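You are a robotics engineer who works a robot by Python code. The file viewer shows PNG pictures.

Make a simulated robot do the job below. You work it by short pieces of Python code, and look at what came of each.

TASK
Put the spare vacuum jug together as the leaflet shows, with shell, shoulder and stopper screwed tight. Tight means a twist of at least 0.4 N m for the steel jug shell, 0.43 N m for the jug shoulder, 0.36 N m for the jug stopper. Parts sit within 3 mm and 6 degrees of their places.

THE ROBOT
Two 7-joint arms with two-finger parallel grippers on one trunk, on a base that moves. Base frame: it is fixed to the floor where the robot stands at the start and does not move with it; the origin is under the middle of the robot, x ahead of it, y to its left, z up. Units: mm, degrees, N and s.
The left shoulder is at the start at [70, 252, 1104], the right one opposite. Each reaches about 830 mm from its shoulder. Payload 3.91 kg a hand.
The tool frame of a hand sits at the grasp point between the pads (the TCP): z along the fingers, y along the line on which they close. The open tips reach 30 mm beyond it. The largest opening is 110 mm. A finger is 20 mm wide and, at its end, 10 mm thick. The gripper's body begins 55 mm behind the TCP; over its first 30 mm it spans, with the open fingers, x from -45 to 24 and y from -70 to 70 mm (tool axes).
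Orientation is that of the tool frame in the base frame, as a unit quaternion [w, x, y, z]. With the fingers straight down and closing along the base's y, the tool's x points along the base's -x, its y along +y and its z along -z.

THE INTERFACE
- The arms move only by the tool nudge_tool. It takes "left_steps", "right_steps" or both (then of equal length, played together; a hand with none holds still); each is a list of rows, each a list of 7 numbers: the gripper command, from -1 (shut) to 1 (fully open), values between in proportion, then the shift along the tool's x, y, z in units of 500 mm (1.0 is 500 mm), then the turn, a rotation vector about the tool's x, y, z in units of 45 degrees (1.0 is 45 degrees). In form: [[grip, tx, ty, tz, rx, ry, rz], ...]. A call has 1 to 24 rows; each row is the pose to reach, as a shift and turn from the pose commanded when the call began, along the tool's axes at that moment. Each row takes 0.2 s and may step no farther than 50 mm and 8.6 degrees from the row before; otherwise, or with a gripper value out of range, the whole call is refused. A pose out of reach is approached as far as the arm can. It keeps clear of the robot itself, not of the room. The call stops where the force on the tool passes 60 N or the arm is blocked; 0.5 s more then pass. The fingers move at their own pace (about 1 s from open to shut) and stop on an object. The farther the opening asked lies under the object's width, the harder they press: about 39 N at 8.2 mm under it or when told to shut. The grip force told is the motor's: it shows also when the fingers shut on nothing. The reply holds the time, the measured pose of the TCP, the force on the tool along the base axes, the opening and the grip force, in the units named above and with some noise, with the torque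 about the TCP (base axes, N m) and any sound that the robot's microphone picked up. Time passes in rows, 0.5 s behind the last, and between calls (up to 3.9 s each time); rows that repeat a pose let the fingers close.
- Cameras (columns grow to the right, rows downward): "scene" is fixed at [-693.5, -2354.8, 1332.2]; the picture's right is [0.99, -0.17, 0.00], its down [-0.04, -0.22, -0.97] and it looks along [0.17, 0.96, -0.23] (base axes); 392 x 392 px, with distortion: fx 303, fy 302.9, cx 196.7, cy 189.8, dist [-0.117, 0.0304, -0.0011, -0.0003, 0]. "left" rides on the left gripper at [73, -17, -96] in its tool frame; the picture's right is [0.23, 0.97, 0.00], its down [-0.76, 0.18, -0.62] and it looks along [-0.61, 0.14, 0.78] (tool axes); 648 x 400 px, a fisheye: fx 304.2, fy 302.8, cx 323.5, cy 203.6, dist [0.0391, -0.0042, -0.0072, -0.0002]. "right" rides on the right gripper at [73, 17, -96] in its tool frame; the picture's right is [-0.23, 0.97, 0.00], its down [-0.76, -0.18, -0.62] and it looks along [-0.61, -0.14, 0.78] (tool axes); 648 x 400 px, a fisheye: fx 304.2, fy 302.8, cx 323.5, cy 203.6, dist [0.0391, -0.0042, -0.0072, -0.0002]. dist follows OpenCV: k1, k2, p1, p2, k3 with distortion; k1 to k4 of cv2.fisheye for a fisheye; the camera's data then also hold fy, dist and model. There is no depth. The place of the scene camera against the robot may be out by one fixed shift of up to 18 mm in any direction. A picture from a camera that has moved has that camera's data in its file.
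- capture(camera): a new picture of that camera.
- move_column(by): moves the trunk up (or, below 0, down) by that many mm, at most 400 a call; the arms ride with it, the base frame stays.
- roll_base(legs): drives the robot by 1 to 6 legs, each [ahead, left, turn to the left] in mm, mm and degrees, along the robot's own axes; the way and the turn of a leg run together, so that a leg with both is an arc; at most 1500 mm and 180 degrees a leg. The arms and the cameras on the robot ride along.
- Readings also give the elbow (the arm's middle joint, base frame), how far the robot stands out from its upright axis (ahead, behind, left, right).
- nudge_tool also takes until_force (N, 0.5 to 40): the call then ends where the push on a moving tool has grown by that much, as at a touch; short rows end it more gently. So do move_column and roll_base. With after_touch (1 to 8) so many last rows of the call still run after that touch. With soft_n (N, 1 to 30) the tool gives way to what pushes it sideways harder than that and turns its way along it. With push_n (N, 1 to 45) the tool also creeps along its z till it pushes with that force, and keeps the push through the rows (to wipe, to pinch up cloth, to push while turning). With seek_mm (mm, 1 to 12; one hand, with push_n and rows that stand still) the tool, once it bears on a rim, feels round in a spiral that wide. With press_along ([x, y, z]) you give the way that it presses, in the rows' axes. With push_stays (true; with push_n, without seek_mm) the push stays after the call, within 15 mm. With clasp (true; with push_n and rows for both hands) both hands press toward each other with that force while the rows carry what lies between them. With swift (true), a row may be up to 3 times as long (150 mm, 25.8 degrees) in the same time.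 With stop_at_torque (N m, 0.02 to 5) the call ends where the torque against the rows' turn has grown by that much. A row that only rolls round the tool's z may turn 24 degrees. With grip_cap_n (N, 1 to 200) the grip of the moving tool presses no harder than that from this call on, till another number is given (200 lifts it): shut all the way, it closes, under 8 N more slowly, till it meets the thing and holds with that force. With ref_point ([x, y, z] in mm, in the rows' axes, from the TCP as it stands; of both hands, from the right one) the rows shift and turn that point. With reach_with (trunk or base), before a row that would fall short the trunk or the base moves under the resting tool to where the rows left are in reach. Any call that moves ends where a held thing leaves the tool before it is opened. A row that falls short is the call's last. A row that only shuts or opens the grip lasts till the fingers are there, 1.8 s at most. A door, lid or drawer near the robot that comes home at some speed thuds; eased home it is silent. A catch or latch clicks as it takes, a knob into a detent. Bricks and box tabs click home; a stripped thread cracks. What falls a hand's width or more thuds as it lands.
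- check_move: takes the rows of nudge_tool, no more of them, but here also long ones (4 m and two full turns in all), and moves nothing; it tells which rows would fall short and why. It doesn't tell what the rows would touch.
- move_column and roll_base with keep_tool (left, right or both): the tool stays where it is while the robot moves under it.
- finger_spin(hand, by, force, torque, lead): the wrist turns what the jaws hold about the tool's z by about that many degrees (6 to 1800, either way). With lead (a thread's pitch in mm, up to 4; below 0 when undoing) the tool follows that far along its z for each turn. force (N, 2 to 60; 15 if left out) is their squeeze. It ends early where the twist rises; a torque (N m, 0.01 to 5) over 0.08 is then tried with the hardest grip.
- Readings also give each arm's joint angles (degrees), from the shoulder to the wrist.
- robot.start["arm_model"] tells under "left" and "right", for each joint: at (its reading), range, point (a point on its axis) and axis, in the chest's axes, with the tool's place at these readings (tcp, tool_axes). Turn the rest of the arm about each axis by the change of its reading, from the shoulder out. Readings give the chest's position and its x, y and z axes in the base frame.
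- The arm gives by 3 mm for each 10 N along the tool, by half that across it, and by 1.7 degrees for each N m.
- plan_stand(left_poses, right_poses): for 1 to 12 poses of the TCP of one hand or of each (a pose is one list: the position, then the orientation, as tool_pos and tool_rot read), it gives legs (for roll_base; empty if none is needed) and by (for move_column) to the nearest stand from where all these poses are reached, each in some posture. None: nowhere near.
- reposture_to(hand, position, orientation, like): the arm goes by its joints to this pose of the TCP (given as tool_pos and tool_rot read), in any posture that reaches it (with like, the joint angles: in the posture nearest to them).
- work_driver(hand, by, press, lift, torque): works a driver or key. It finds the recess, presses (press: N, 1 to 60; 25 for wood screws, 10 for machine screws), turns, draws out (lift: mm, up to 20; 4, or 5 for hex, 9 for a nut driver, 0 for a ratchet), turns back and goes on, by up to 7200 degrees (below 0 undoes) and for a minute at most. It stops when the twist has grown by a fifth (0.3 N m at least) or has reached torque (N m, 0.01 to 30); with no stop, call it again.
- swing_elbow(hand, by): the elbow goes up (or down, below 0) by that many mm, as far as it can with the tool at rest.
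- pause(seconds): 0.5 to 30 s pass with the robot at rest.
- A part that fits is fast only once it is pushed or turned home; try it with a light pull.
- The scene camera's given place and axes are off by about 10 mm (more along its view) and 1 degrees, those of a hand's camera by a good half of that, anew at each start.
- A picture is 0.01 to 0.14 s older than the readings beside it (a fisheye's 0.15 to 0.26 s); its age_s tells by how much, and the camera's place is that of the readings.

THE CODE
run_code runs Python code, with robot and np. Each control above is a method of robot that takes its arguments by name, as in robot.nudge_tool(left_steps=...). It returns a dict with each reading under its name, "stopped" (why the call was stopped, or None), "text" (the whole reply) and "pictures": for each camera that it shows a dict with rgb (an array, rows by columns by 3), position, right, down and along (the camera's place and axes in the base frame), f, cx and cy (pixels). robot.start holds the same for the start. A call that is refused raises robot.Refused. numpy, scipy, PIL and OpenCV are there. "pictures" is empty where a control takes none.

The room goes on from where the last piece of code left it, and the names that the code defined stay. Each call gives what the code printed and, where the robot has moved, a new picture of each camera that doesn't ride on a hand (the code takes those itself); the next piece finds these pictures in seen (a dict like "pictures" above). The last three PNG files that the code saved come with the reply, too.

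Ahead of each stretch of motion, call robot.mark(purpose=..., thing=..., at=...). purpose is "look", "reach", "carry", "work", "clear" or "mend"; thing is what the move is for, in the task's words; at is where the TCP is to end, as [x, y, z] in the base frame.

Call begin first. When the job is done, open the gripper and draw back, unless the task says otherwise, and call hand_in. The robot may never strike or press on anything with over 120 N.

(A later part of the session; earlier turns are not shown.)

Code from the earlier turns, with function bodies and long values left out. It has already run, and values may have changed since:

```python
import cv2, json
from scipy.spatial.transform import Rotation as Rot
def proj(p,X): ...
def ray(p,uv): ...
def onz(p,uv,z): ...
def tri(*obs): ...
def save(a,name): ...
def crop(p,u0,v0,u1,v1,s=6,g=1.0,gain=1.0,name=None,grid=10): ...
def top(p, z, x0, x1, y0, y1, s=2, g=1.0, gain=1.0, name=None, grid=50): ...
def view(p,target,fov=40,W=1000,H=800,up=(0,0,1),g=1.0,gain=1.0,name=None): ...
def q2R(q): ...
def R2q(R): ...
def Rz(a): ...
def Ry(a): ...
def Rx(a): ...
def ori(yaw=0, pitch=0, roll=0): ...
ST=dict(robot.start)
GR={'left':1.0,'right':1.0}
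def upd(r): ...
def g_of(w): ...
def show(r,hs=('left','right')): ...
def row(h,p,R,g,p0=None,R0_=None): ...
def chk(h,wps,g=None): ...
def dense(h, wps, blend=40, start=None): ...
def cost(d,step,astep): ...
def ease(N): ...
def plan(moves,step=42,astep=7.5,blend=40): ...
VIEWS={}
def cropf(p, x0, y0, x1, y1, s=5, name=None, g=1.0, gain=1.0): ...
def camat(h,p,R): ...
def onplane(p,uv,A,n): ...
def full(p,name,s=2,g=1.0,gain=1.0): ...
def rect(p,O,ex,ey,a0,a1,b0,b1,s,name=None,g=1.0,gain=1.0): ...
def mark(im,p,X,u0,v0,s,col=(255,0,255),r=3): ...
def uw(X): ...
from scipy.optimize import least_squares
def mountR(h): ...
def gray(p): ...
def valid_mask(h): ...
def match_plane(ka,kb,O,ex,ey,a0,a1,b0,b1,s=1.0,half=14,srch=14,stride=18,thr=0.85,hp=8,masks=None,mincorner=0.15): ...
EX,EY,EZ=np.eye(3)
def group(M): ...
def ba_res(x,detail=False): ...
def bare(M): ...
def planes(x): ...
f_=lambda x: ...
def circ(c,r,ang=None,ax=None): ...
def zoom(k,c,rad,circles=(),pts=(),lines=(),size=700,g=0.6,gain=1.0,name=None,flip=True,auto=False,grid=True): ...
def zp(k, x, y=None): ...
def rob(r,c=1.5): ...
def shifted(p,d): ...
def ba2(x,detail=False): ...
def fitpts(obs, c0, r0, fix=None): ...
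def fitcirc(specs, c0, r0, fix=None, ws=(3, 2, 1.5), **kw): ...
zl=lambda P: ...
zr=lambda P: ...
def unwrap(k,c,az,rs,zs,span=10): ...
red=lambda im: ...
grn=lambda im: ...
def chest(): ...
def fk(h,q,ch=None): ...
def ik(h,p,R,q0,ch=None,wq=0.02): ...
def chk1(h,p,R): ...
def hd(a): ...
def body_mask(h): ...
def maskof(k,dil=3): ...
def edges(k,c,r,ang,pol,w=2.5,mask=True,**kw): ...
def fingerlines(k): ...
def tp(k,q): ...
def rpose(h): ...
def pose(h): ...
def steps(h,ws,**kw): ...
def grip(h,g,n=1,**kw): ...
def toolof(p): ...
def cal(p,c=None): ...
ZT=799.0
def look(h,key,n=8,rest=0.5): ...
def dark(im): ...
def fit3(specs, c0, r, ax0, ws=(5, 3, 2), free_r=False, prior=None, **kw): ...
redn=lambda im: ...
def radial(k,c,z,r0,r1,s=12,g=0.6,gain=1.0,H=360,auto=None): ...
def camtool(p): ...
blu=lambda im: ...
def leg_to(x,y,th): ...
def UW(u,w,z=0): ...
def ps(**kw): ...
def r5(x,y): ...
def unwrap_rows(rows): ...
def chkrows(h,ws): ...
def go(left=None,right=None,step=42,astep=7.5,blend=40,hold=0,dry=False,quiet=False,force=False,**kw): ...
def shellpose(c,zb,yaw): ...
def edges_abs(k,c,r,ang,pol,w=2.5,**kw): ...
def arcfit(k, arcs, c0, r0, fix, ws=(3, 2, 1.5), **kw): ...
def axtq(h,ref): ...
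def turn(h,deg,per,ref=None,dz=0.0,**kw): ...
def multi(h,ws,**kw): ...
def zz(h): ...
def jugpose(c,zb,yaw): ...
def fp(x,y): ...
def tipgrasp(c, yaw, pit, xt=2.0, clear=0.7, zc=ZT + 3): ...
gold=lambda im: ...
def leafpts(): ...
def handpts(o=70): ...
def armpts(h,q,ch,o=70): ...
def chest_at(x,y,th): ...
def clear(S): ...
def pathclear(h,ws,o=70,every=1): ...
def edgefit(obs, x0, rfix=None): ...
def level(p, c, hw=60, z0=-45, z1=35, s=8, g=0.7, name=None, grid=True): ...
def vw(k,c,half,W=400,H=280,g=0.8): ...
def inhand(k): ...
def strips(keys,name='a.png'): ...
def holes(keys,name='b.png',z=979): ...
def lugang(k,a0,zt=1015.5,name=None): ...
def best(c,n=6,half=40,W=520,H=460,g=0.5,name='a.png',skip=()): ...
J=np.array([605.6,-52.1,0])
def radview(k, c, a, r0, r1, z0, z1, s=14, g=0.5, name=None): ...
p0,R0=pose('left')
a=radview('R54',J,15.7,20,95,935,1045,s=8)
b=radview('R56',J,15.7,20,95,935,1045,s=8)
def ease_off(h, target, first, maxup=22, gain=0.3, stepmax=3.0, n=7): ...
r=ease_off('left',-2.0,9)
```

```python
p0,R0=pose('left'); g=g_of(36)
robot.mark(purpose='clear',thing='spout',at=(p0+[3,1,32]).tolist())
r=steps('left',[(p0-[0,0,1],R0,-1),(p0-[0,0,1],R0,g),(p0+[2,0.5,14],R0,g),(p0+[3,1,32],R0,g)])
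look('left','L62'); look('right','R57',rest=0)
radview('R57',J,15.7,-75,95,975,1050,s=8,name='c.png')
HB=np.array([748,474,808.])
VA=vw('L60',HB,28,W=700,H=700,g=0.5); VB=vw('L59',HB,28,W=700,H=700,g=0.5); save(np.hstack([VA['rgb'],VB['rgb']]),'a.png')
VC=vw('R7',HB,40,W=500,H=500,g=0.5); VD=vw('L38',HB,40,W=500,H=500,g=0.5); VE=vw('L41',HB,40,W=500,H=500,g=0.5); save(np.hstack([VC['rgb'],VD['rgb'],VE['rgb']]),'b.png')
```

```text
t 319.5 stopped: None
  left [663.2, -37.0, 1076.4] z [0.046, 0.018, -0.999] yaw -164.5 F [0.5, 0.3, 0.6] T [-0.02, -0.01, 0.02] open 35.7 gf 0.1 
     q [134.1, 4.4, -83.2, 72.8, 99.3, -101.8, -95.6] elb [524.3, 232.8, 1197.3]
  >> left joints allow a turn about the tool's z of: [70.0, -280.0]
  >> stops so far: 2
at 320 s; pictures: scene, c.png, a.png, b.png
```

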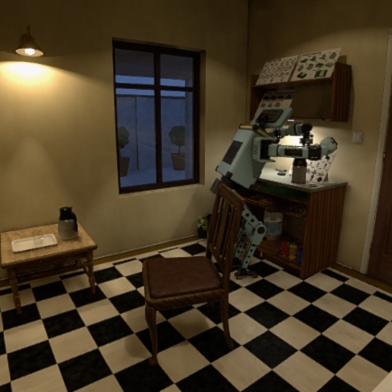

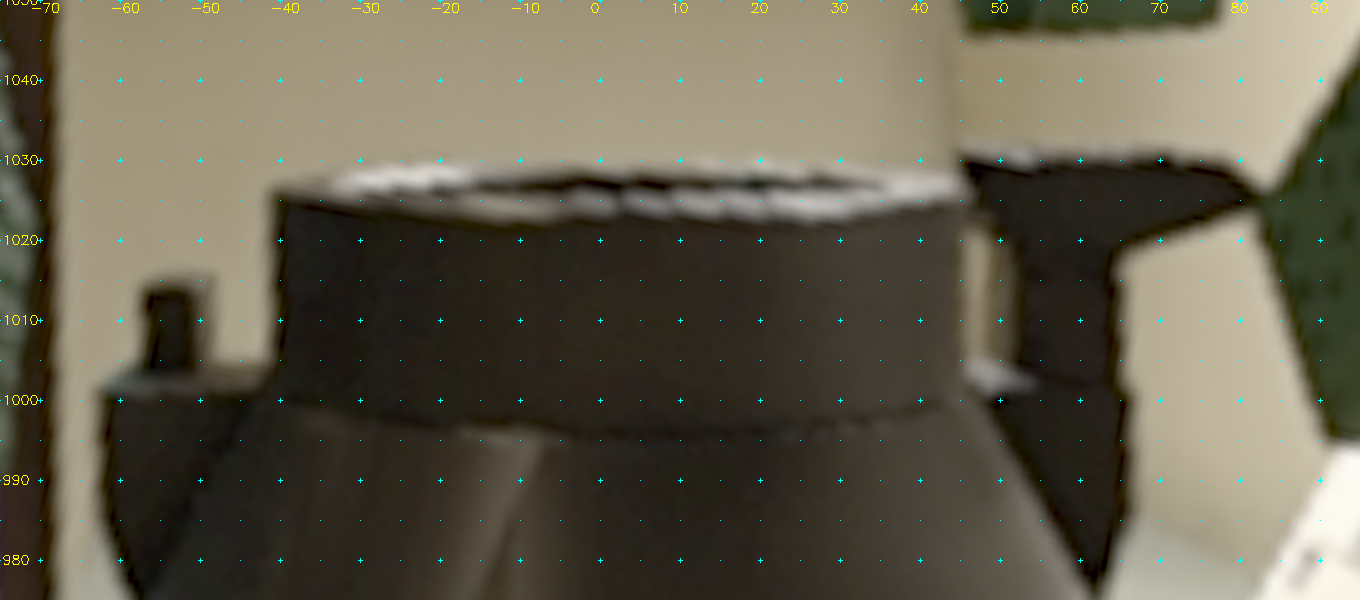

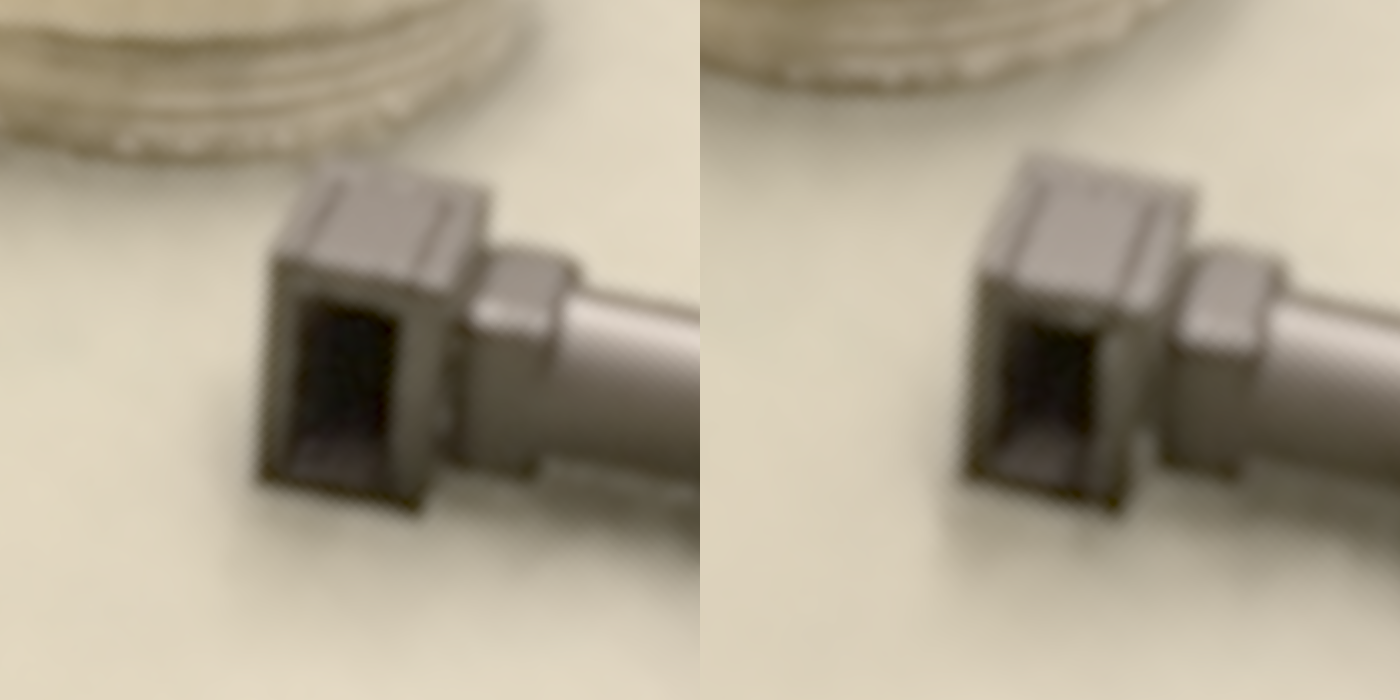

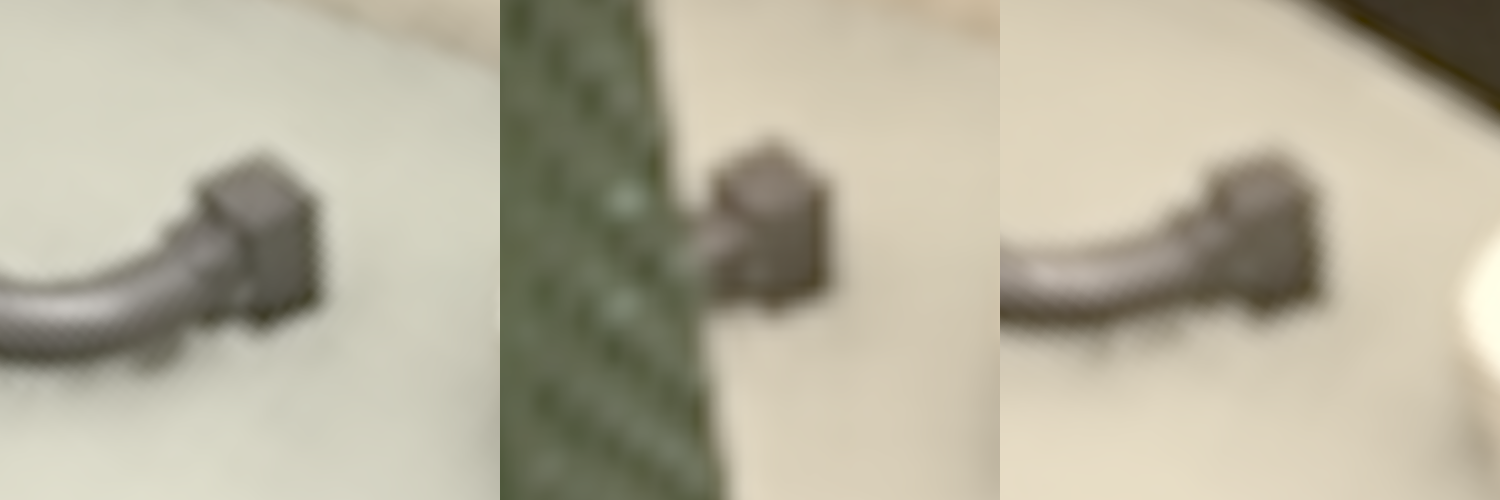

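```python
A=dict(bi=(255,483),bo=(422,515),ti=(272,258),to=(447,295),fi=(320,160),fo=(490,190)); B=dict(bi=(262,480),bo=(425,515),ti=(280,272),to=(452,307),fi=(325,150),fo=(497,185))
for n in A:
    X,e=tri((VA,A[n]),(VB,B[n])); z=797.5 if n[0]=='b' else 818.5
    print(n,X.round(1),e,onz(VA,A[n],z).round(1),onz(VB,B[n],z).round(1))
ims=[top(cal(k),805,665,775,450,615,s=5,g=0.55,grid=10) for k in ('L60','L59')]
save(np.vstack(ims),'a.png')
ims=[top(cal(k),805,665,775,450,615,s=5,g=0.55,grid=10) for k in ('L5','L12')]
save(np.vstack(ims),'b.png')
```

```text
bi [753.7 480.6 798.4] [0.25, 0.25] [754.4 479.4 797.5] [753.8 479.5 797.5]
bo [740.1 480.3 797.7] [0.11, 0.11] [740.2 480.1 797.5] [740.  480.  797.5]
ti [752.4 479.3 818.6] [0.29, 0.29] [752.7 479.2 818.5] [752.2 479.  818.5]
to [739.3 476.1 815.7] [0.19, 0.19] [738.3 481.  818.5] [738.3 479.7 818.5]
fi [753.9 461.8 818.2] [0.26, 0.26] [754.  462.5 818.5] [753.5 462.1 818.5]
fo [739.5 461.9 817.6] [0.27, 0.27] [739.3 463.6 818.5] [738.9 463.1 818.5]
at 320 s; pictures: a.png, b.png
```

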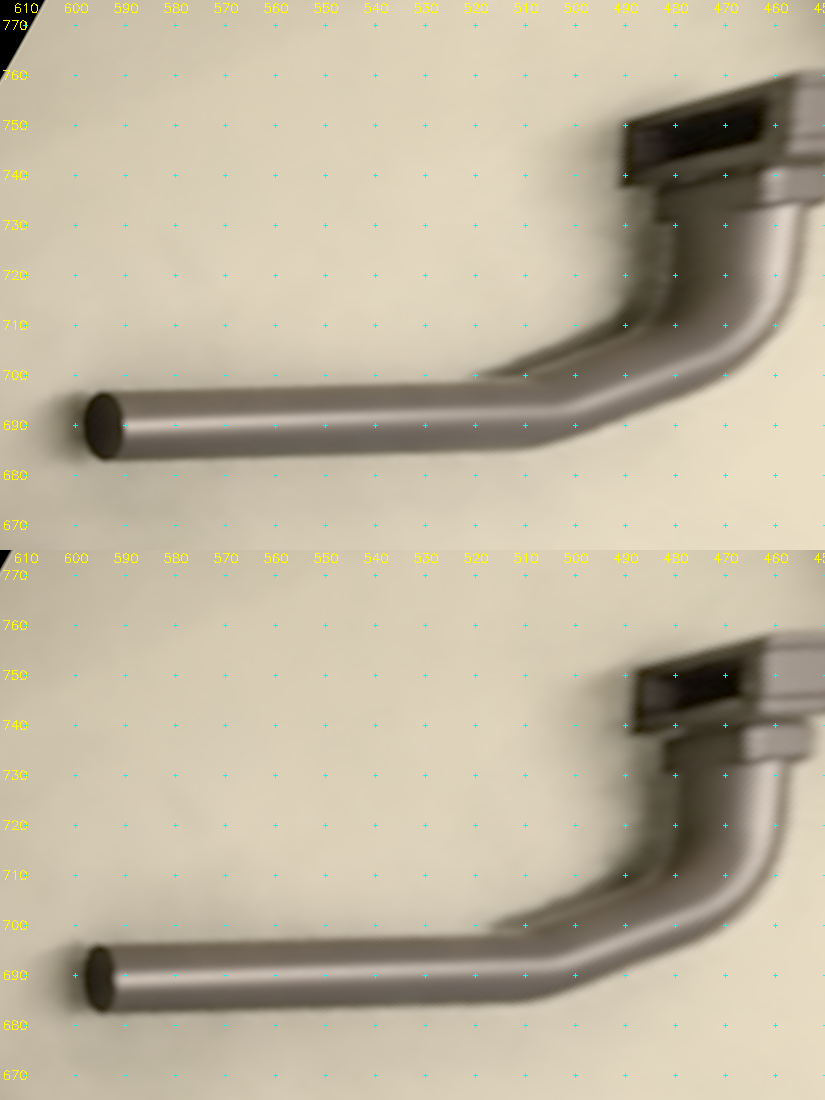

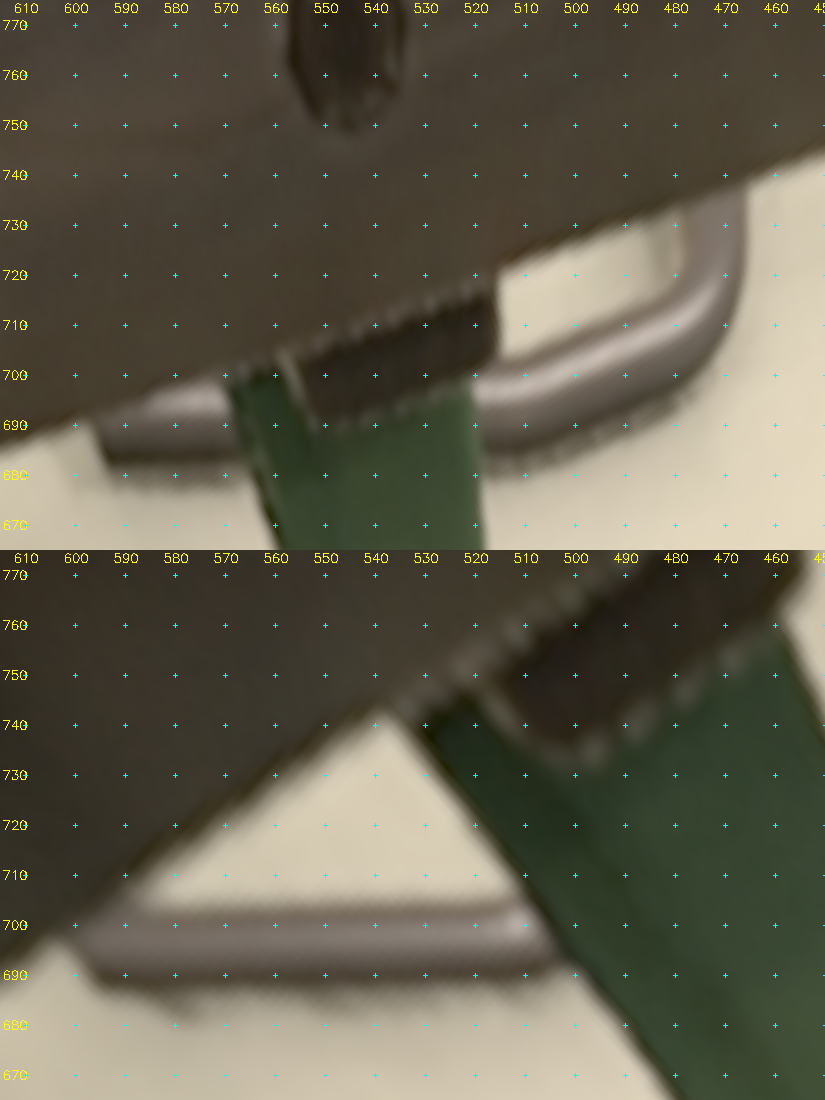

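```python
ed=hd(91.5); ein=np.cos(np.radians(4.3))*hd(1.5)+np.sin(np.radians(4.3))*EZ; es=np.cross(ein,ed)
HP=np.array([746.5,479.6,808.3]); HR=np.c_[ein,ed,es]           # handle frame at the socket's mouth
J=np.array([605.8,-52.0,0]); LA=15.7
HP1=J-55*hd(LA)+[0,0,1003.5]; HR1=np.c_[hd(LA),-EZ,np.cross(hd(LA),-EZ)]
def handle_grasp(al,flip,yb=524.):
    R=ori(91.5,al) if not flip else ori(-88.5,-al)
    c=np.array([691.6-(yb-510)*0.026,yb,804.]); p,R=tipgrasp(c,*( (91.5,al) if not flip else (-88.5,-al)),xt=0,clear=1.0)
    return p,R
qL=np.array(ST['left_joint angles'])
for flip in (0,1):
    for al in (30,40,48):
        p,R=handle_grasp(al,flip); T=HR1@HR.T; p1=HP1+T@(p-HP); R1=T@R
        q,e=ik('left',p,R,np.array([115,55,-90,75,95,-80,100 if not flip else -70.])); 
        outs=[]
        for q0 in ([120,25,-90,125,100,-50,150],[135,30,-80,125,70,-50,150],[100,30,-80,125,120,-50,150]):
            q0=np.array(q0,float); q0[6]=q0[6] if not flip else 0
            q1,e1=ik('left',p1,R1,q0); outs.append((q1.round().tolist(),round(e1,1)))
        print(flip,al,p.round(),q.round(),round(e,1),p1.round()); [print('      ',o) for o in outs]
        print('   ',chkrows('left',[(np.array([620.,150,1070]),ori(-120,0)),(np.array([620.,330,980]),ori(-20 if not flip else -100,0)),(p+[0,-20,50],R),(p,R),(p+[-20,-20,80],R),(p1+[30,200,40],R1),(p1+[0,0,20],R1),(p1,R1)]))
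```

```text
0 30 [692. 510. 831.] [ 115.   55. -103.   76.   64.  -86.  117.] 0.0 [495. -56. 971.]
       ([157.0, 19.0, -137.0, 137.0, 147.0, 22.0, 141.0], np.float64(0.0))
       ([159.0, 17.0, -139.0, 137.0, 142.0, 24.0, 148.0], np.float64(0.0))
       ([54.0, 7.0, -33.0, 137.0, 53.0, -90.0, 171.0], np.float64(0.0))
    every row is in reach
0 40 [692. 506. 829.] [ 115.   52. -107.   78.   56.  -90.  123.] 0.0 [496. -57. 975.]
       ([167.0, 11.0, -139.0, 135.0, 145.0, 15.0, 155.0], np.float64(0.0))
       ([169.0, 9.0, -140.0, 135.0, 139.0, 17.0, 163.0], np.float64(0.0))
       ([166.0, 13.0, -137.0, 135.0, 153.0, 14.0, 147.0], np.float64(0.0))
    every row is in reach
0 48 [692. 504. 827.] [ 114.   49. -110.   78.   51.  -93.  127.] 0.0 [496. -59. 978.]
       ([169.0, 10.0, -136.0, 132.0, 163.0, 5.0, 142.0], np.float64(3.4))
       ([169.0, 10.0, -136.0, 132.0, 163.0, 5.0, 142.0], np.float64(3.4))
       ([169.0, 10.0, -136.0, 132.0, 163.0, 5.0, 142.0], np.float64(3.4))
    left hand would fall short: row 7, 8 (row 7: joint 1, 7 at its end (1 is at the shoulder); short by 82.0 mm and 1.0 degrees; another posture of the arm reaches the last pose; with reach_with the robot looks for a place from which the rows are in reach)
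1 30 [692. 510. 831.] [ 115.   55. -104.   76.   64.  -85.  -63.] 0.0 [495. -56. 971.]
       ([99.0, 37.0, -78.0, 137.0, 56.0, -44.0, 25.0], np.float64(0.0))
       ([102.0, 38.0, -82.0, 137.0, 56.0, -42.0, 27.0], np.float64(0.0))
       ([90.0, 35.0, -70.0, 137.0, 58.0, -51.0, 19.0], np.float64(0.0))
    every row is in reach
1 40 [692. 506. 829.] [ 116.   52. -108.   78.   57.  -89.  -57.] 0.0 [496. -57. 975.]
       ([111.0, 34.0, -84.0, 135.0, 65.0, -50.0, 28.0], np.float64(0.0))
       ([113.0, 34.0, -86.0, 135.0, 65.0, -48.0, 29.0], np.float64(0.0))
       ([102.0, 32.0, -75.0, 135.0, 65.0, -57.0, 24.0], np.float64(0.0))
    every row is in reach
1 48 [692. 504. 827.] [ 115.   49. -112.   78.   52.  -93.  -53.] 0.0 [496. -59. 978.]
       ([119.0, 30.0, -88.0, 132.0, 73.0, -54.0, 29.0], np.float64(0.0))
       ([120.0, 30.0, -88.0, 132.0, 73.0, -53.0, 29.0], np.float64(0.0))
       ([111.0, 29.0, -79.0, 132.0, 72.0, -61.0, 26.0], np.float64(0.0))
    every row is in reach
at 320 s; pictures: scene
```

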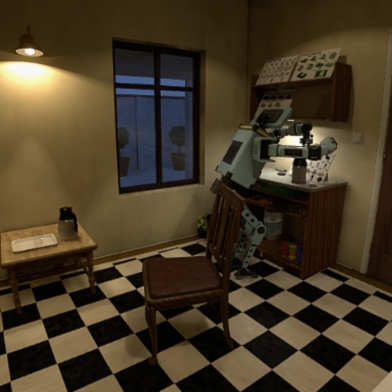

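```python
def hgraspB(flip,pit=0,xc=725.5):
    R=ori(1.5,pit) if not flip else ori(-178.5,-pit)
    c=np.array([xc,471.6,807.]); low=min((R@np.array([s_*9.2,0,30.]))[2] for s_ in(-1,1))
    z=ZT+0.8-low; s=(z-c[2])/-R[2,2]; return c-s*R[:,2],R
T=HR1@HR.T
for flip in (1,0):
  for pit in (0,10):
    p,R=hgraspB(flip,pit); p1=HP1+T@(p-HP); R1=T@R
    Rm=Rot.from_rotvec(0.55*Rot.from_matrix(R1@R.T).as_rotvec()).as_matrix()@R
    ws=[(np.array([630.,150,1075]),ori(-168 if flip else -110,0),0),(np.array([640.,400,960]),ori(-176 if flip else -20,0),0),(p+[0,0,45],R,-.4),(p,R,-.4)]
    ws2=[(p+[-25,0,70],R,-1),(np.array([600.,260,1010]),Rm,-1),(p1+[-20,80,35],R1,-1),(p1+[0,0,22],R1,-1),(p1,R1,-1)]
    print(flip,pit,p.round(1),p1.round(1),chkrows('left',ws+ws2))
    if pit==0: pathclear('left',ws+ws2,every=3)
```

```text
1 0 [725.5 471.6 829.8] [ 527.8  -50.  1010.9] every row is in reach
[ 659.  -15. 1076.] [152. 285. 246.  45.] [ 134.    8.  -83.   77.  100. -102.  -95.] 0.0
[ 637.  108. 1075.] [141. 264. 246.  84.] [ 132.   29.  -81.   95.  103. -104. -100.] 0.0
[ 633.  226. 1040.] [ 98. 229. 211. 175.] [ 128.   47.  -81.  102.  100. -104. -115.] 0.0
[638. 340. 988.] [ 67. 189. 159. 263.] [ 123.   61.  -83.  100.   94. -100. -135.] 0.0
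[678. 432. 922.] [110. 121.  93. 354.] [ 117.   62.  -87.   83.   89.  -92. -157.] 0.0
[717. 472. 855.] [147.  72.  26. 384.] [ 111.   55.  -88.   64.   88.  -84. -170.] 0.0
[671. 410. 932.] [113. 130. 102. 349.] [ 115.   65.  -82.   83.  101.  -88. -160.] 0.0
[626. 315. 981.] [101. 198. 154. 284.] [ 112.   72.  -77.  100.  119.  -76. -151.] 0.0
[ 581.  212. 1018.] [119. 272. 190. 177.] [ 107.   76.  -74.  118.  133.  -53. -146.] 0.0
[ 535.   97. 1036.] [151. 354. 179.  81.] [  99.   71.  -75.  134.  136.  -23. -146.] 0.0
[ 521.  -24. 1037.] [182. 387. 167.  28.] [ 110.   49.  -95.  135.  136.    8. -149.] 0.0
[ 528.  -50. 1011.] [170. 377. 141.   8.] [ 107.   44.  -96.  131.  135.   11. -151.] 0.0
1 10 [721.3 471.5 830.9] [ 523.5  -49.7 1010.9] left hand would fall short: row 7 (row 7: joint 4 at its end (1 is at the shoulder); short by 44.0 mm and 7.0 degrees; another posture of the arm reaches the last pose; with reach_with the robot looks for a place from which the rows are in reach)
0 0 [725.5 471.6 829.8] [ 527.8  -50.  1010.9] every row is in reach
[ 661.  -24. 1076.] [152. 287. 247.  46.] [ 134.    7.  -83.   75.  100. -102.  -91.] 0.0
[ 647.   52. 1075.] [143. 269. 246.  58.] [ 134.   20.  -83.   88.  103. -102.  -70.] 0.0
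[ 634.  127. 1074.] [136. 263. 245. 116.] [ 135.   32.  -84.   96.  105. -103.  -51.] 0.0
[ 632.  192. 1055.] [110. 262. 226. 180.] [ 134.   42.  -86.  101.  104. -101.  -36.] 0.0
[ 634.  254. 1027.] [ 84. 249. 198. 205.] [133.  51. -89. 102. 101. -99. -21.] 0.0
[637. 315. 999.] [ 85. 219. 170. 240.] [131.  58. -91. 101.  98. -97.  -8.] 0.0
[640. 376. 971.] [120. 199. 142. 292.] [129.  64. -94.  98.  95. -94.   4.] 0.0
[687. 439. 913.] [108. 144.  84. 367.] [123.  60. -96.  79.  92. -87.  10.] 0.0
[713. 472. 864.] [144. 116.  35. 385.] [117.  56. -97.  66.  93. -82.  10.] 0.0
[668. 404. 935.] [105. 177. 106. 348.] [121.  65. -91.  84. 105. -84.  20.] 0.0
[624. 310. 984.] [109. 243. 157. 278.] [120.  73. -86. 101. 123. -73.  28.] 0.0
[ 579.  207. 1018.] [143. 312. 190. 172.] [115.  76. -84. 118. 135. -51.  32.] 0.0
[ 533.   93. 1036.] [183. 392. 180.  78.] [106.  71. -83. 134. 141. -20.  29.] 0.0
[ 521.  -24. 1037.] [215. 388. 167.  27.] [108.  49. -93. 135. 142.   7.  25.] 0.0
[ 528.  -50. 1011.] [203. 379. 141.   8.] [105.  44. -94. 131. 140.  10.  23.] 0.0
0 10 [721.3 471.5 830.9] [ 523.5  -49.7 1010.9] left hand would fall short: row 7 (row 7: joint 4 at its end (1 is at the shoulder); short by 32.0 mm and 5.0 degrees; another posture of the arm reaches the last pose; with reach_with the robot looks for a place from which the rows are in reach)
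at 320 s; pictures: scene
```

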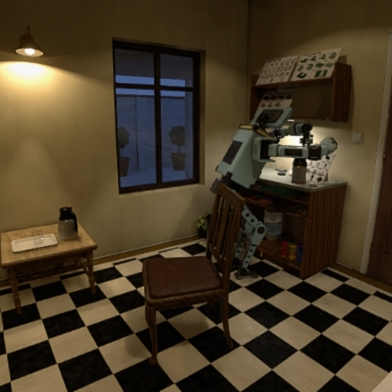

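```python
RH=ori(-177,0); gp=np.array([725.,471.8,829.8])
ws=[(np.array([640.,120,1078]),ori(-167,0),g_of(34)),(np.array([640.,390,965]),ori(-174,0),g_of(30)),(gp+[0,0,36],RH,g_of(30))]
robot.mark(purpose='reach',thing='handle',at=gp.tolist())
r=go(left=ws)
look('left','L63'); full(cal('L63'),'a.png',g=0.7); top(cal('L63'),807,680,770,440,530,s=10,g=0.55,grid=5,name='b.png'); print(toolof(VIEWS['L63'])[0])
```

```text
t 323.6 stopped: None
  left [725.6, 470.0, 867.3] z [0.0, 0.0, -1.0] yaw -177.0 F [1.1, 0.2, 0.0] T [0.0, -0.02, 0.0] open 29.7 gf 0.1 
     q [115.0, 53.3, -92.5, 62.0, 90.5, -83.7, -169.4] elb [417.5, 480.4, 1088.6]
  >> left joints allow a turn about the tool's z of: [0.0, -340.0]
  >> stops so far: 2
[726.1 469.8 867.1]
at 324 s; pictures: scene, a.png, b.png
```

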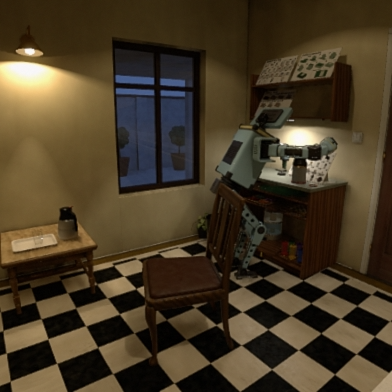

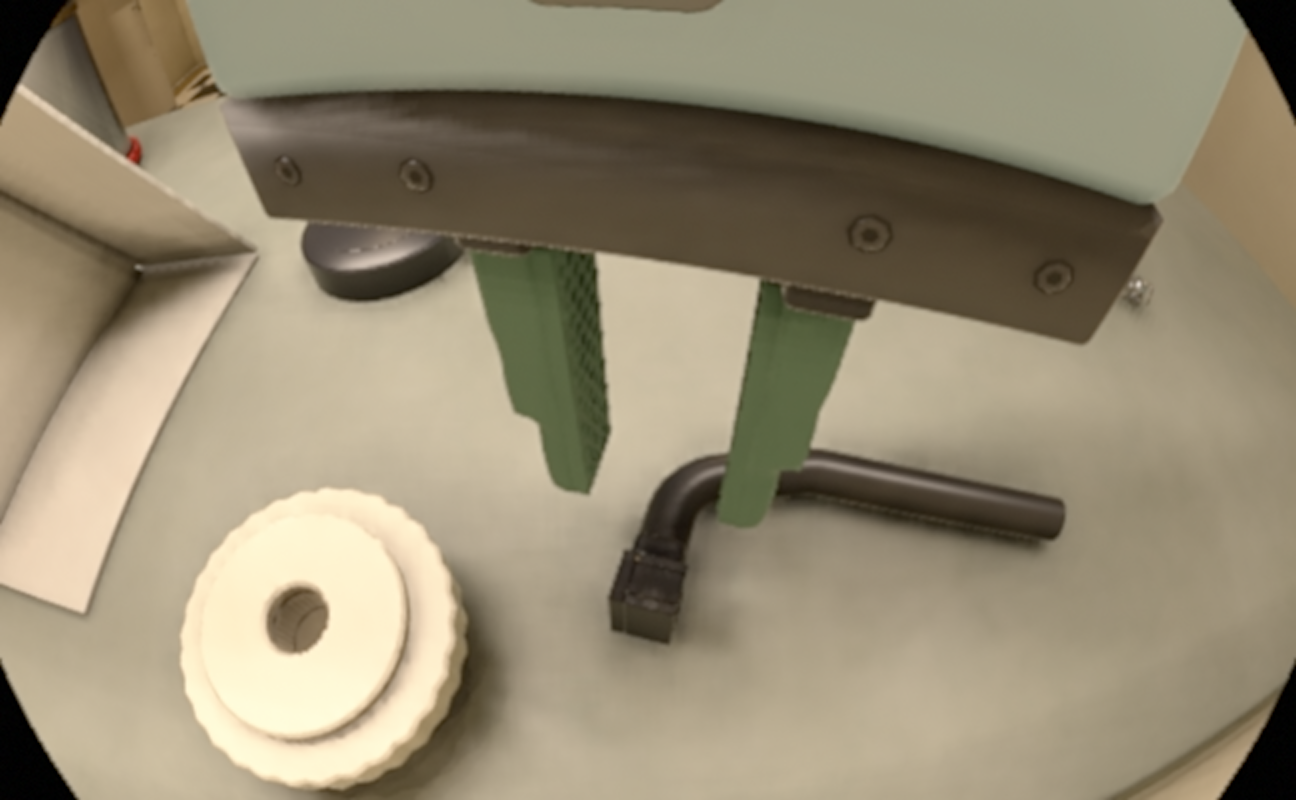

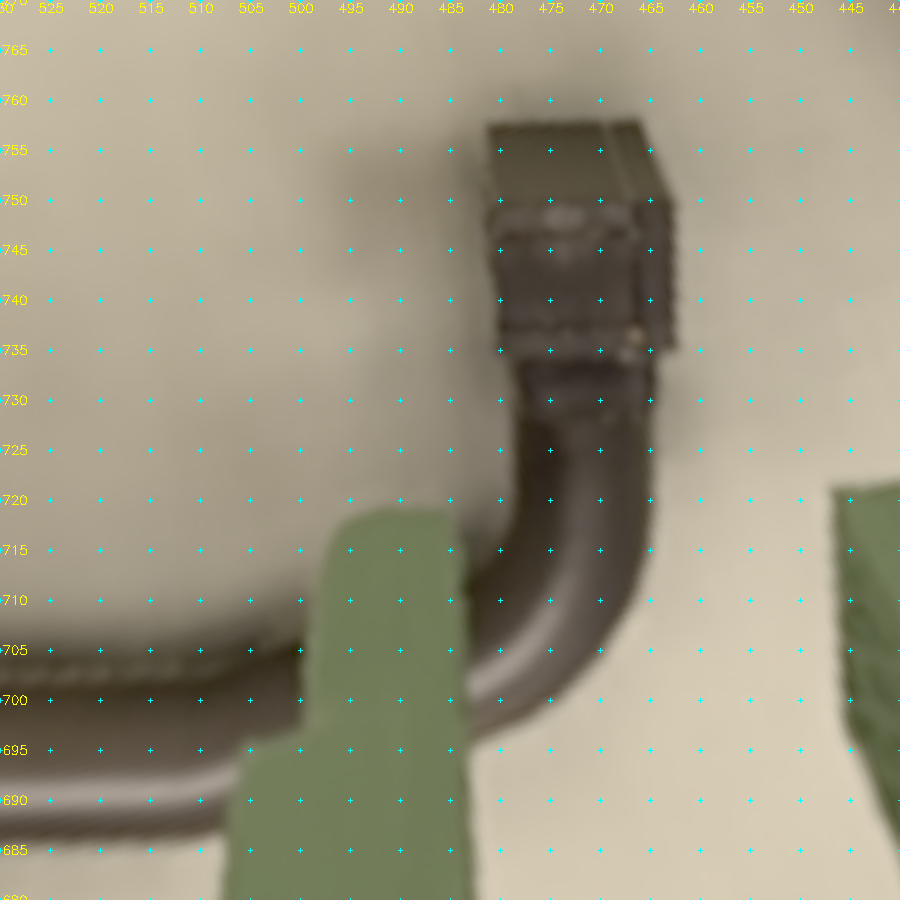

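```python
gp=np.array([726.,471.9,830.]); g=g_of(27)
r=steps('left',[(gp+[0,0,z],RH,g) for z in (24,12,5,2.5,1,0)],until_force=3)
if 'out of reach' not in r['text']: r=grip('left',-1)
look('left','L64'); full(cal('L64'),'a.png',g=0.7); top(cal('L64'),807,680,770,440,530,s=10,g=0.55,grid=5,name='b.png'); print(toolof(VIEWS['L64'])[0])
```

```text
t 326.3 stopped: None
  left [723.9, 473.1, 829.4] z [0.002, 0.002, -1.0] yaw -176.9 F [-1.0, -0.4, 1.9] T [-0.04, 0.03, -0.02] open 26.6 gf 0.0 
     q [110.8, 52.4, -92.1, 59.7, 89.9, -79.8, -170.5] elb [423.7, 478.5, 1072.0]
  >> left joints allow a turn about the tool's z of: [0.0, -340.0]
  >> stops so far: 2
t 327.0 stopped: None
  left [723.9, 473.5, 829.5] z [0.002, -0.002, -1.0] yaw -177.0 F [0.0, 0.8, 1.4] T [0.04, 0.02, -0.02] open 14.1 gf 39.2 
     q [110.7, 52.3, -92.0, 59.5, 90.1, -79.8, -170.8] elb [423.7, 478.5, 1072.0]
  >> left joints allow a turn about the tool's z of: [0.0, -340.0]
  >> stops so far: 2
[723.9 473.5 829.5]
at 327 s; pictures: scene, a.png, b.png
```

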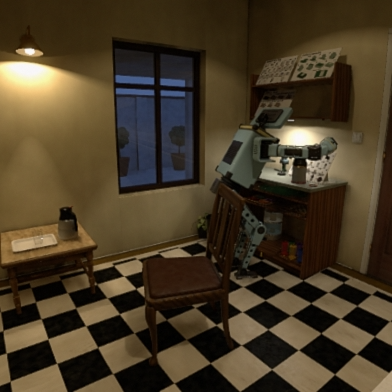

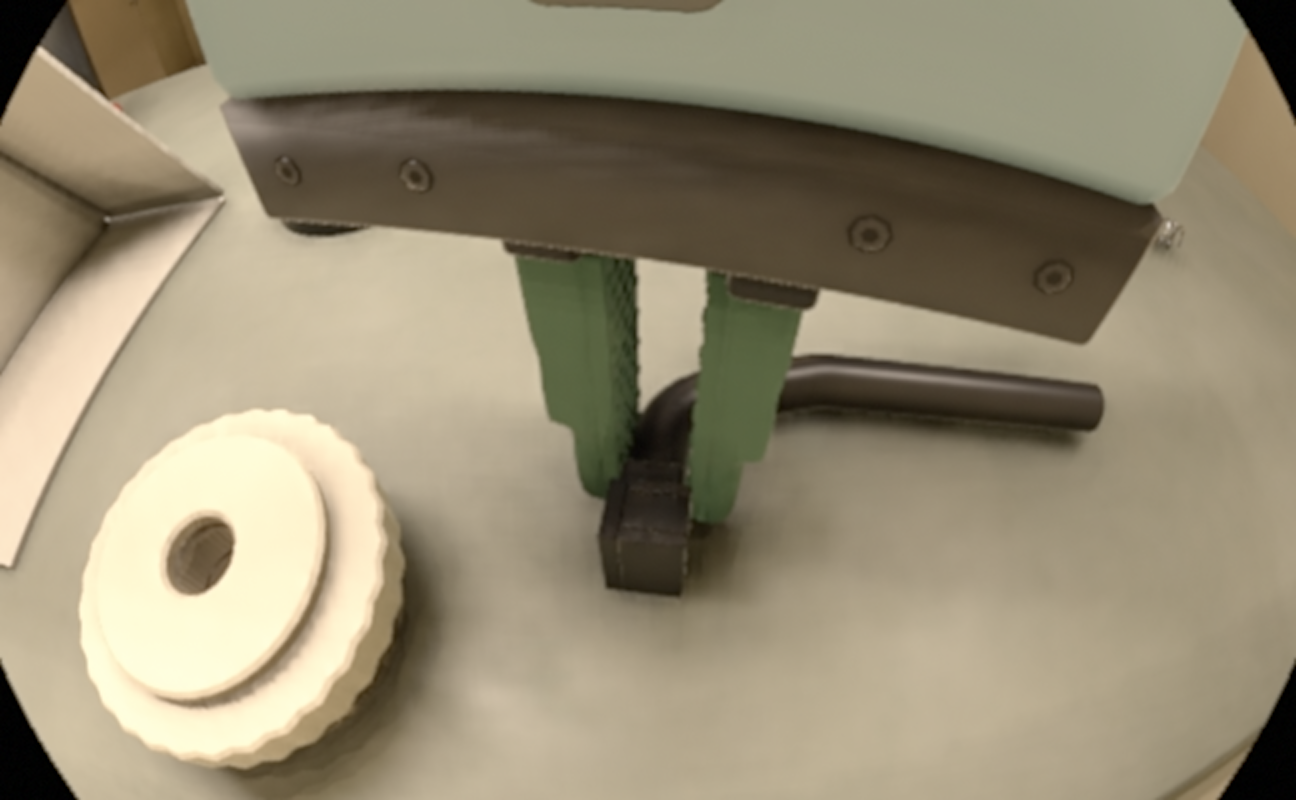

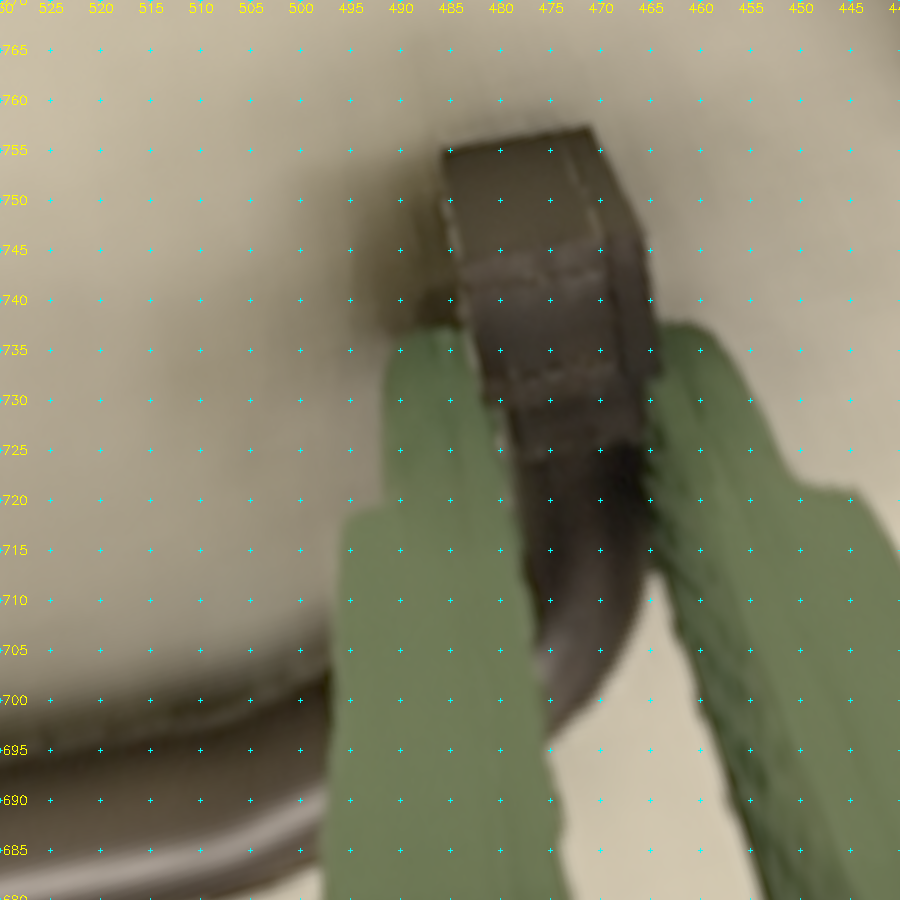

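```python
def boxpts(HP_,HR_,keys,dims=(6.9,16.8,10.4)):
    return np.array([HP_+HR_@np.array([a*dims[0],-b*dims[1],c*dims[2]]) for a,b,c in keys])
def boxlines(HP_,HR_,dims=(6.9,16.8,10.4)):
    L=[]
    for b in (0,1): L.append(boxpts(HP_,HR_,[(1,b,1),(1,b,-1),(-1,b,-1),(-1,b,1),(1,b,1)],dims))
    for a in (1,-1):
        for c in (1,-1): L.append(boxpts(HP_,HR_,[(a,0,c),(a,1,c)],dims))
    return L
k='L64'; p=cal(k)
obs={(1,0,-1):(755.1,485.8),(1,1,-1):(757.4,471.0),(1,0,1):(744.5,484.0),(1,1,1):(746.7,465.5),(-1,0,1):(729.7,481.8),(-1,1,1):(732.5,464.0)}
uv=proj(p,np.array([[*v_,807.] for v_ in obs.values()]))
def mk(x): 
    R0_=Rz(x[3])@Ry(-x[4])@Rx(x[5]); return x[:3],R0_
def f(x):
    P,R_=mk(x); return np.r_[(proj(p,boxpts(P,R_,list(obs)))-uv).ravel(),(x[2]-809)*1.0,(x[4]-4.3)*0.5,x[5]*0.7]
s=least_squares(f,[745,483,809,8,4,0]); print(s.x,np.abs(s.fun).max()); HP,HR=mk(s.x)
t,R=toolof(VIEWS[k]); HPt=R.T@(HP-t); HRt=R.T@HR; print(HPt,HRt)
bar=np.array([HP+HR@np.array([-54,d,0]) for d in (30,115)])
zoom(k,HP,60,lines=boxlines(HP,HR)+[bar],size=900,g=0.6,name='a.png');
```

```text
[744.29 484.37 808.85   7.77   6.16   1.03] 1.0935836434222779
[20.9  -9.84 20.65] [[ 0.99 -0.08 -0.1 ]
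 [-0.08 -1.    0.03]
 [-0.11 -0.02 -0.99]]
at 327 s; pictures: a.png
```

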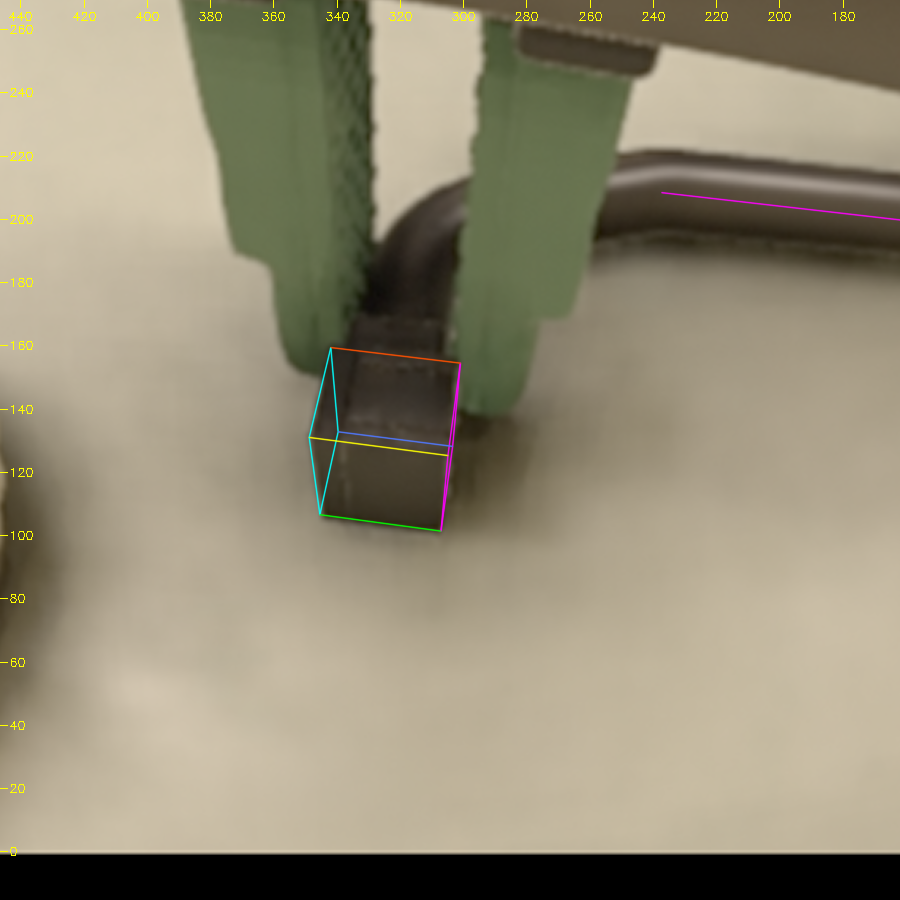

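```python
HP,HR=mk(np.array([744.3,484.4,808.8,8.0,5.0,0.4])); HPt=R.T@(HP-t); HRt=R.T@HR
def tool_for(P,Rr,Pt=None,Rt=None):
    Pt=HPt if Pt is None else Pt; Rt=HRt if Rt is None else Rt
    R_=Rr@Rt.T; return P-R_@Pt,R_
p1,R1=tool_for(HP1,HR1); p0,R0=pose('left')
def mid(Ra,Rb,s): return Rot.from_rotvec(s*Rot.from_matrix(Rb@Ra.T).as_rotvec()).as_matrix()@Ra
ws=[(p0+[-6,0,30],R0,-1),(np.array([670.,420,925]),mid(R0,R1,0.1),-1),(np.array([610.,240,1015]),mid(R0,R1,0.5),-1),(np.array([545.,40,1045]),mid(R0,R1,0.95),-1),(p1+[-3,-1,26],R1,-1)]
print(p1,R1[:,2]); pathclear('left',ws,every=3)
robot.mark(purpose='carry',thing='handle',at=p1.tolist())
r=go(left=ws,step=36,astep=6,blend=30)
look('left','L65'); look('right','R58',rest=0); full(cal('L65'),'a.png',g=0.6); radview('R58',J,15.7,-125,-20,960,1060,s=10,name='b.png');
```

```text
[ 527.65  -50.52 1011.3 ] [ 0.19 -0.98  0.01]
[720. 473. 849.] [150.  69.  20. 384.] [ 113.   54.  -92.   62.   90.  -82. -170.] 0.0
[667. 406. 930.] [107. 137. 101. 341.] [ 118.   65.  -87.   86.   99.  -86. -157.] 0.0
[632. 306. 982.] [ 89. 197. 154. 276.] [ 117.   70.  -81.  101.  115.  -76. -148.] 0.0
[ 598.  202. 1021.] [104. 260. 197. 167.] [ 113.   72.  -77.  116.  127.  -56. -142.] 0.0
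[ 564.   98. 1036.] [131. 323. 183.  73.] [ 104.   67.  -76.  128.  131.  -28. -144.] 0.0
[ 534.  -11. 1041.] [171. 385. 169.  26.] [ 109.   52.  -92.  133.  130.    2. -146.] 0.0
[ 525.  -52. 1037.] [185. 372. 164.  23.] [ 114.   43.  -99.  133.  133.   12. -149.] 0.0
t 332.2 stopped: None
  left [524.0, -50.1, 1038.3] z [0.193, -0.981, 0.009] yaw 95.6 F [0.3, 1.1, 0.7] T [-0.02, 0.03, 0.07] open 14.2 gf 39.0 
     q [117.4, 42.8, -103.4, 132.9, 126.9, 15.3, -142.1] elb [460.3, 439.2, 1094.5]
  >> left joints allow a turn about the tool's z of: [60.0, -350.0]
  >> stops so far: 2
at 333 s; pictures: scene, a.png, b.png
```

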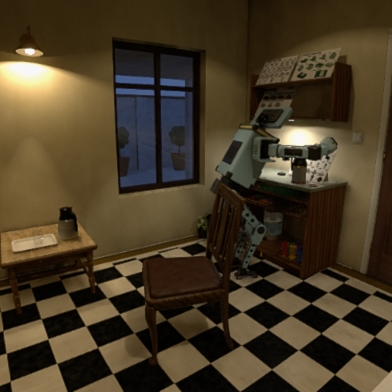

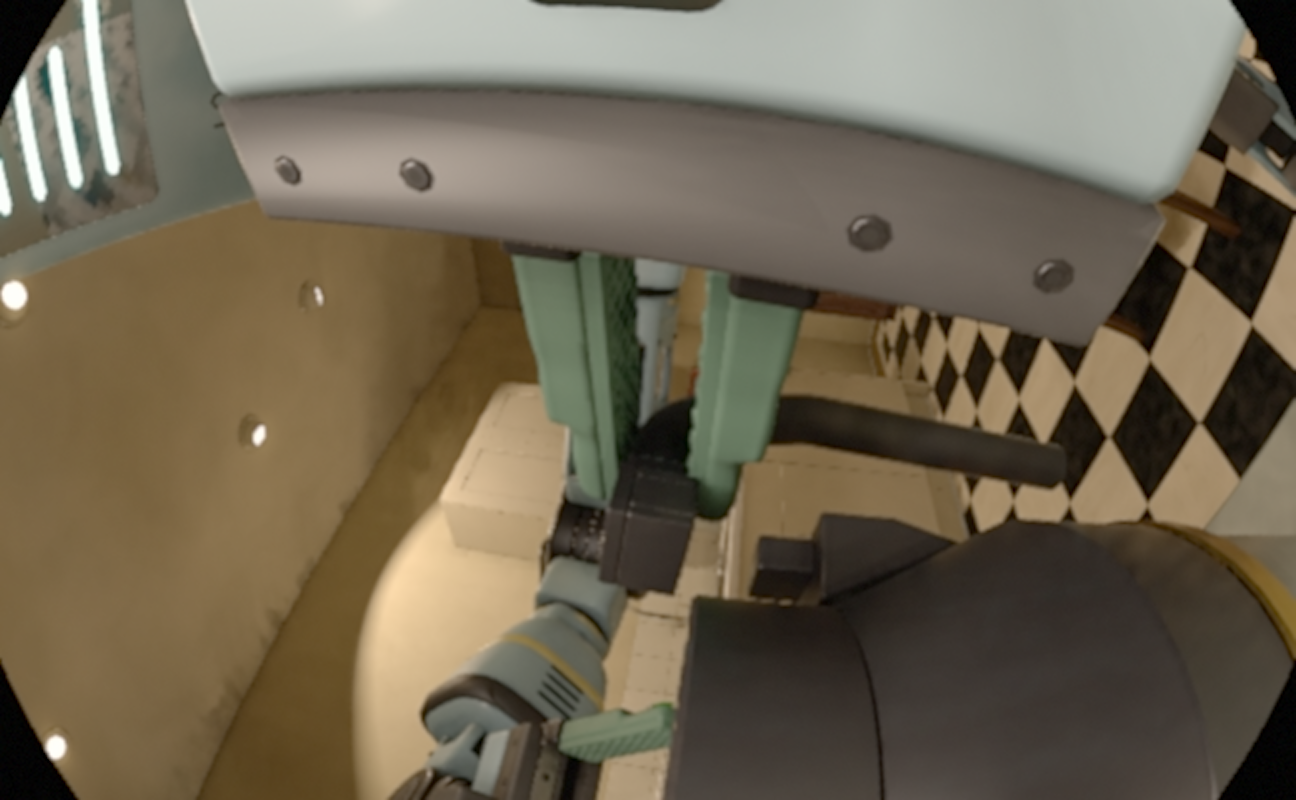

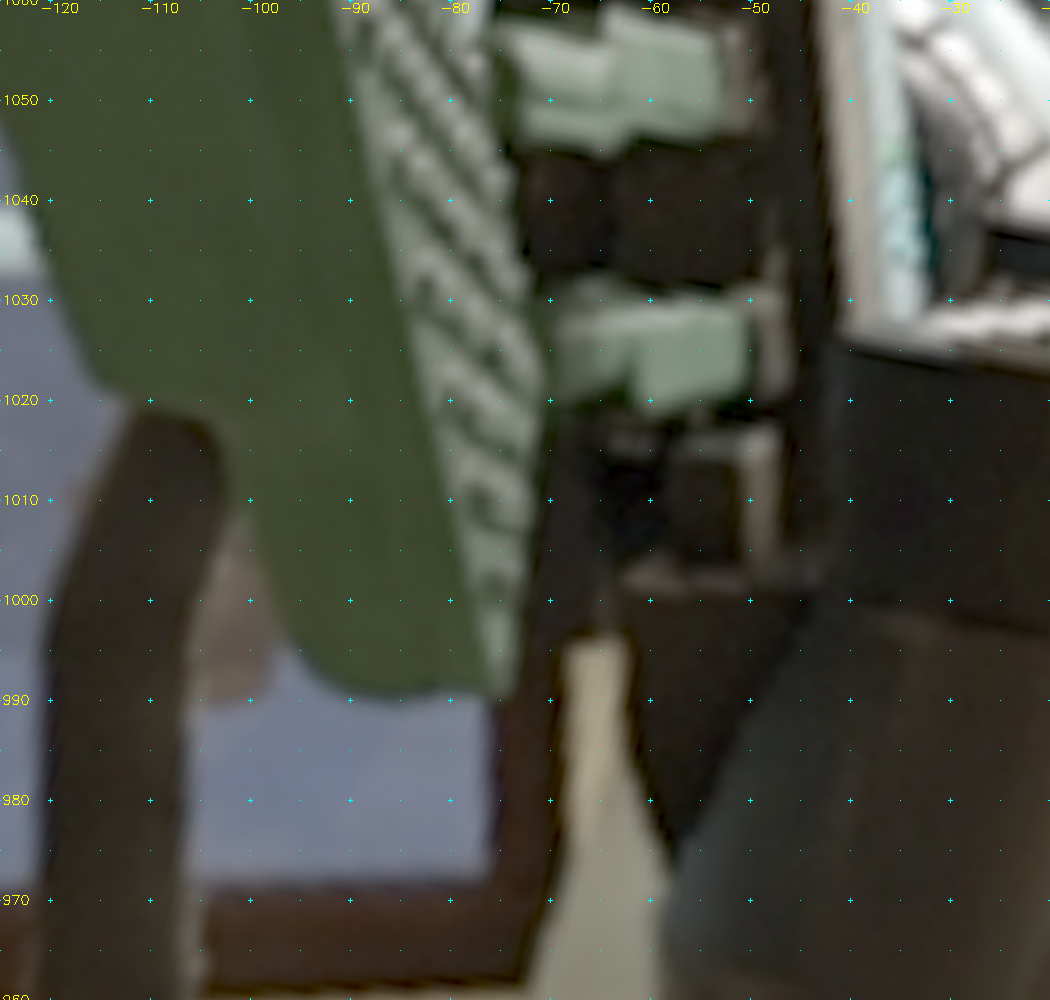

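```python
k='L65'; t,R=toolof(VIEWS[k]); HPn=t+R@HPt; HRn=R@HRt; print(HPn)
c=J-55*hd(LA)+[0,0,1022]
def box(c0,Rb,a,b0,b1,s):
    L=[]
    P=lambda i,z,j: c0+Rb[:,0]*i*a+Rb[:,2]*j*s-Rb[:,1]*z
    for z in (b0,b1): L.append(np.array([P(1,z,1),P(1,z,-1),P(-1,z,-1),P(-1,z,1),P(1,z,1)]))
    for i in (1,-1):
        for j in (1,-1): L.append(np.array([P(i,b0,j),P(i,b1,j)]))
    return L
VL=vw(k,c,32,W=1000,H=1000,g=0.4); im=VL['rgb'].copy(); save(im,'a.png')
def draw(v,lines,col=(0,255,255),im=None):
    im=v['rgb'].copy() if im is None else im
    for ln in lines: cv2.polylines(im,[np.round(proj(v,np.asarray(ln,float))*16).astype(np.int32)],False,col,1,cv2.LINE_AA,4)
    return im
im=draw(VL,boxlines(HPn,HRn)); im=draw(VL,box(HP1,HR1,3.2,0,12,7),(255,0,255),im); save(im,'b.png')
VR=vw('R58',c+[-25,0,-40],85,W=900,H=1000,g=0.45); save(VR['rgb'],'c.png')
```

```text
[ 549.19  -66.44 1030.17]
at 333 s; pictures: a.png, b.png, c.png
```

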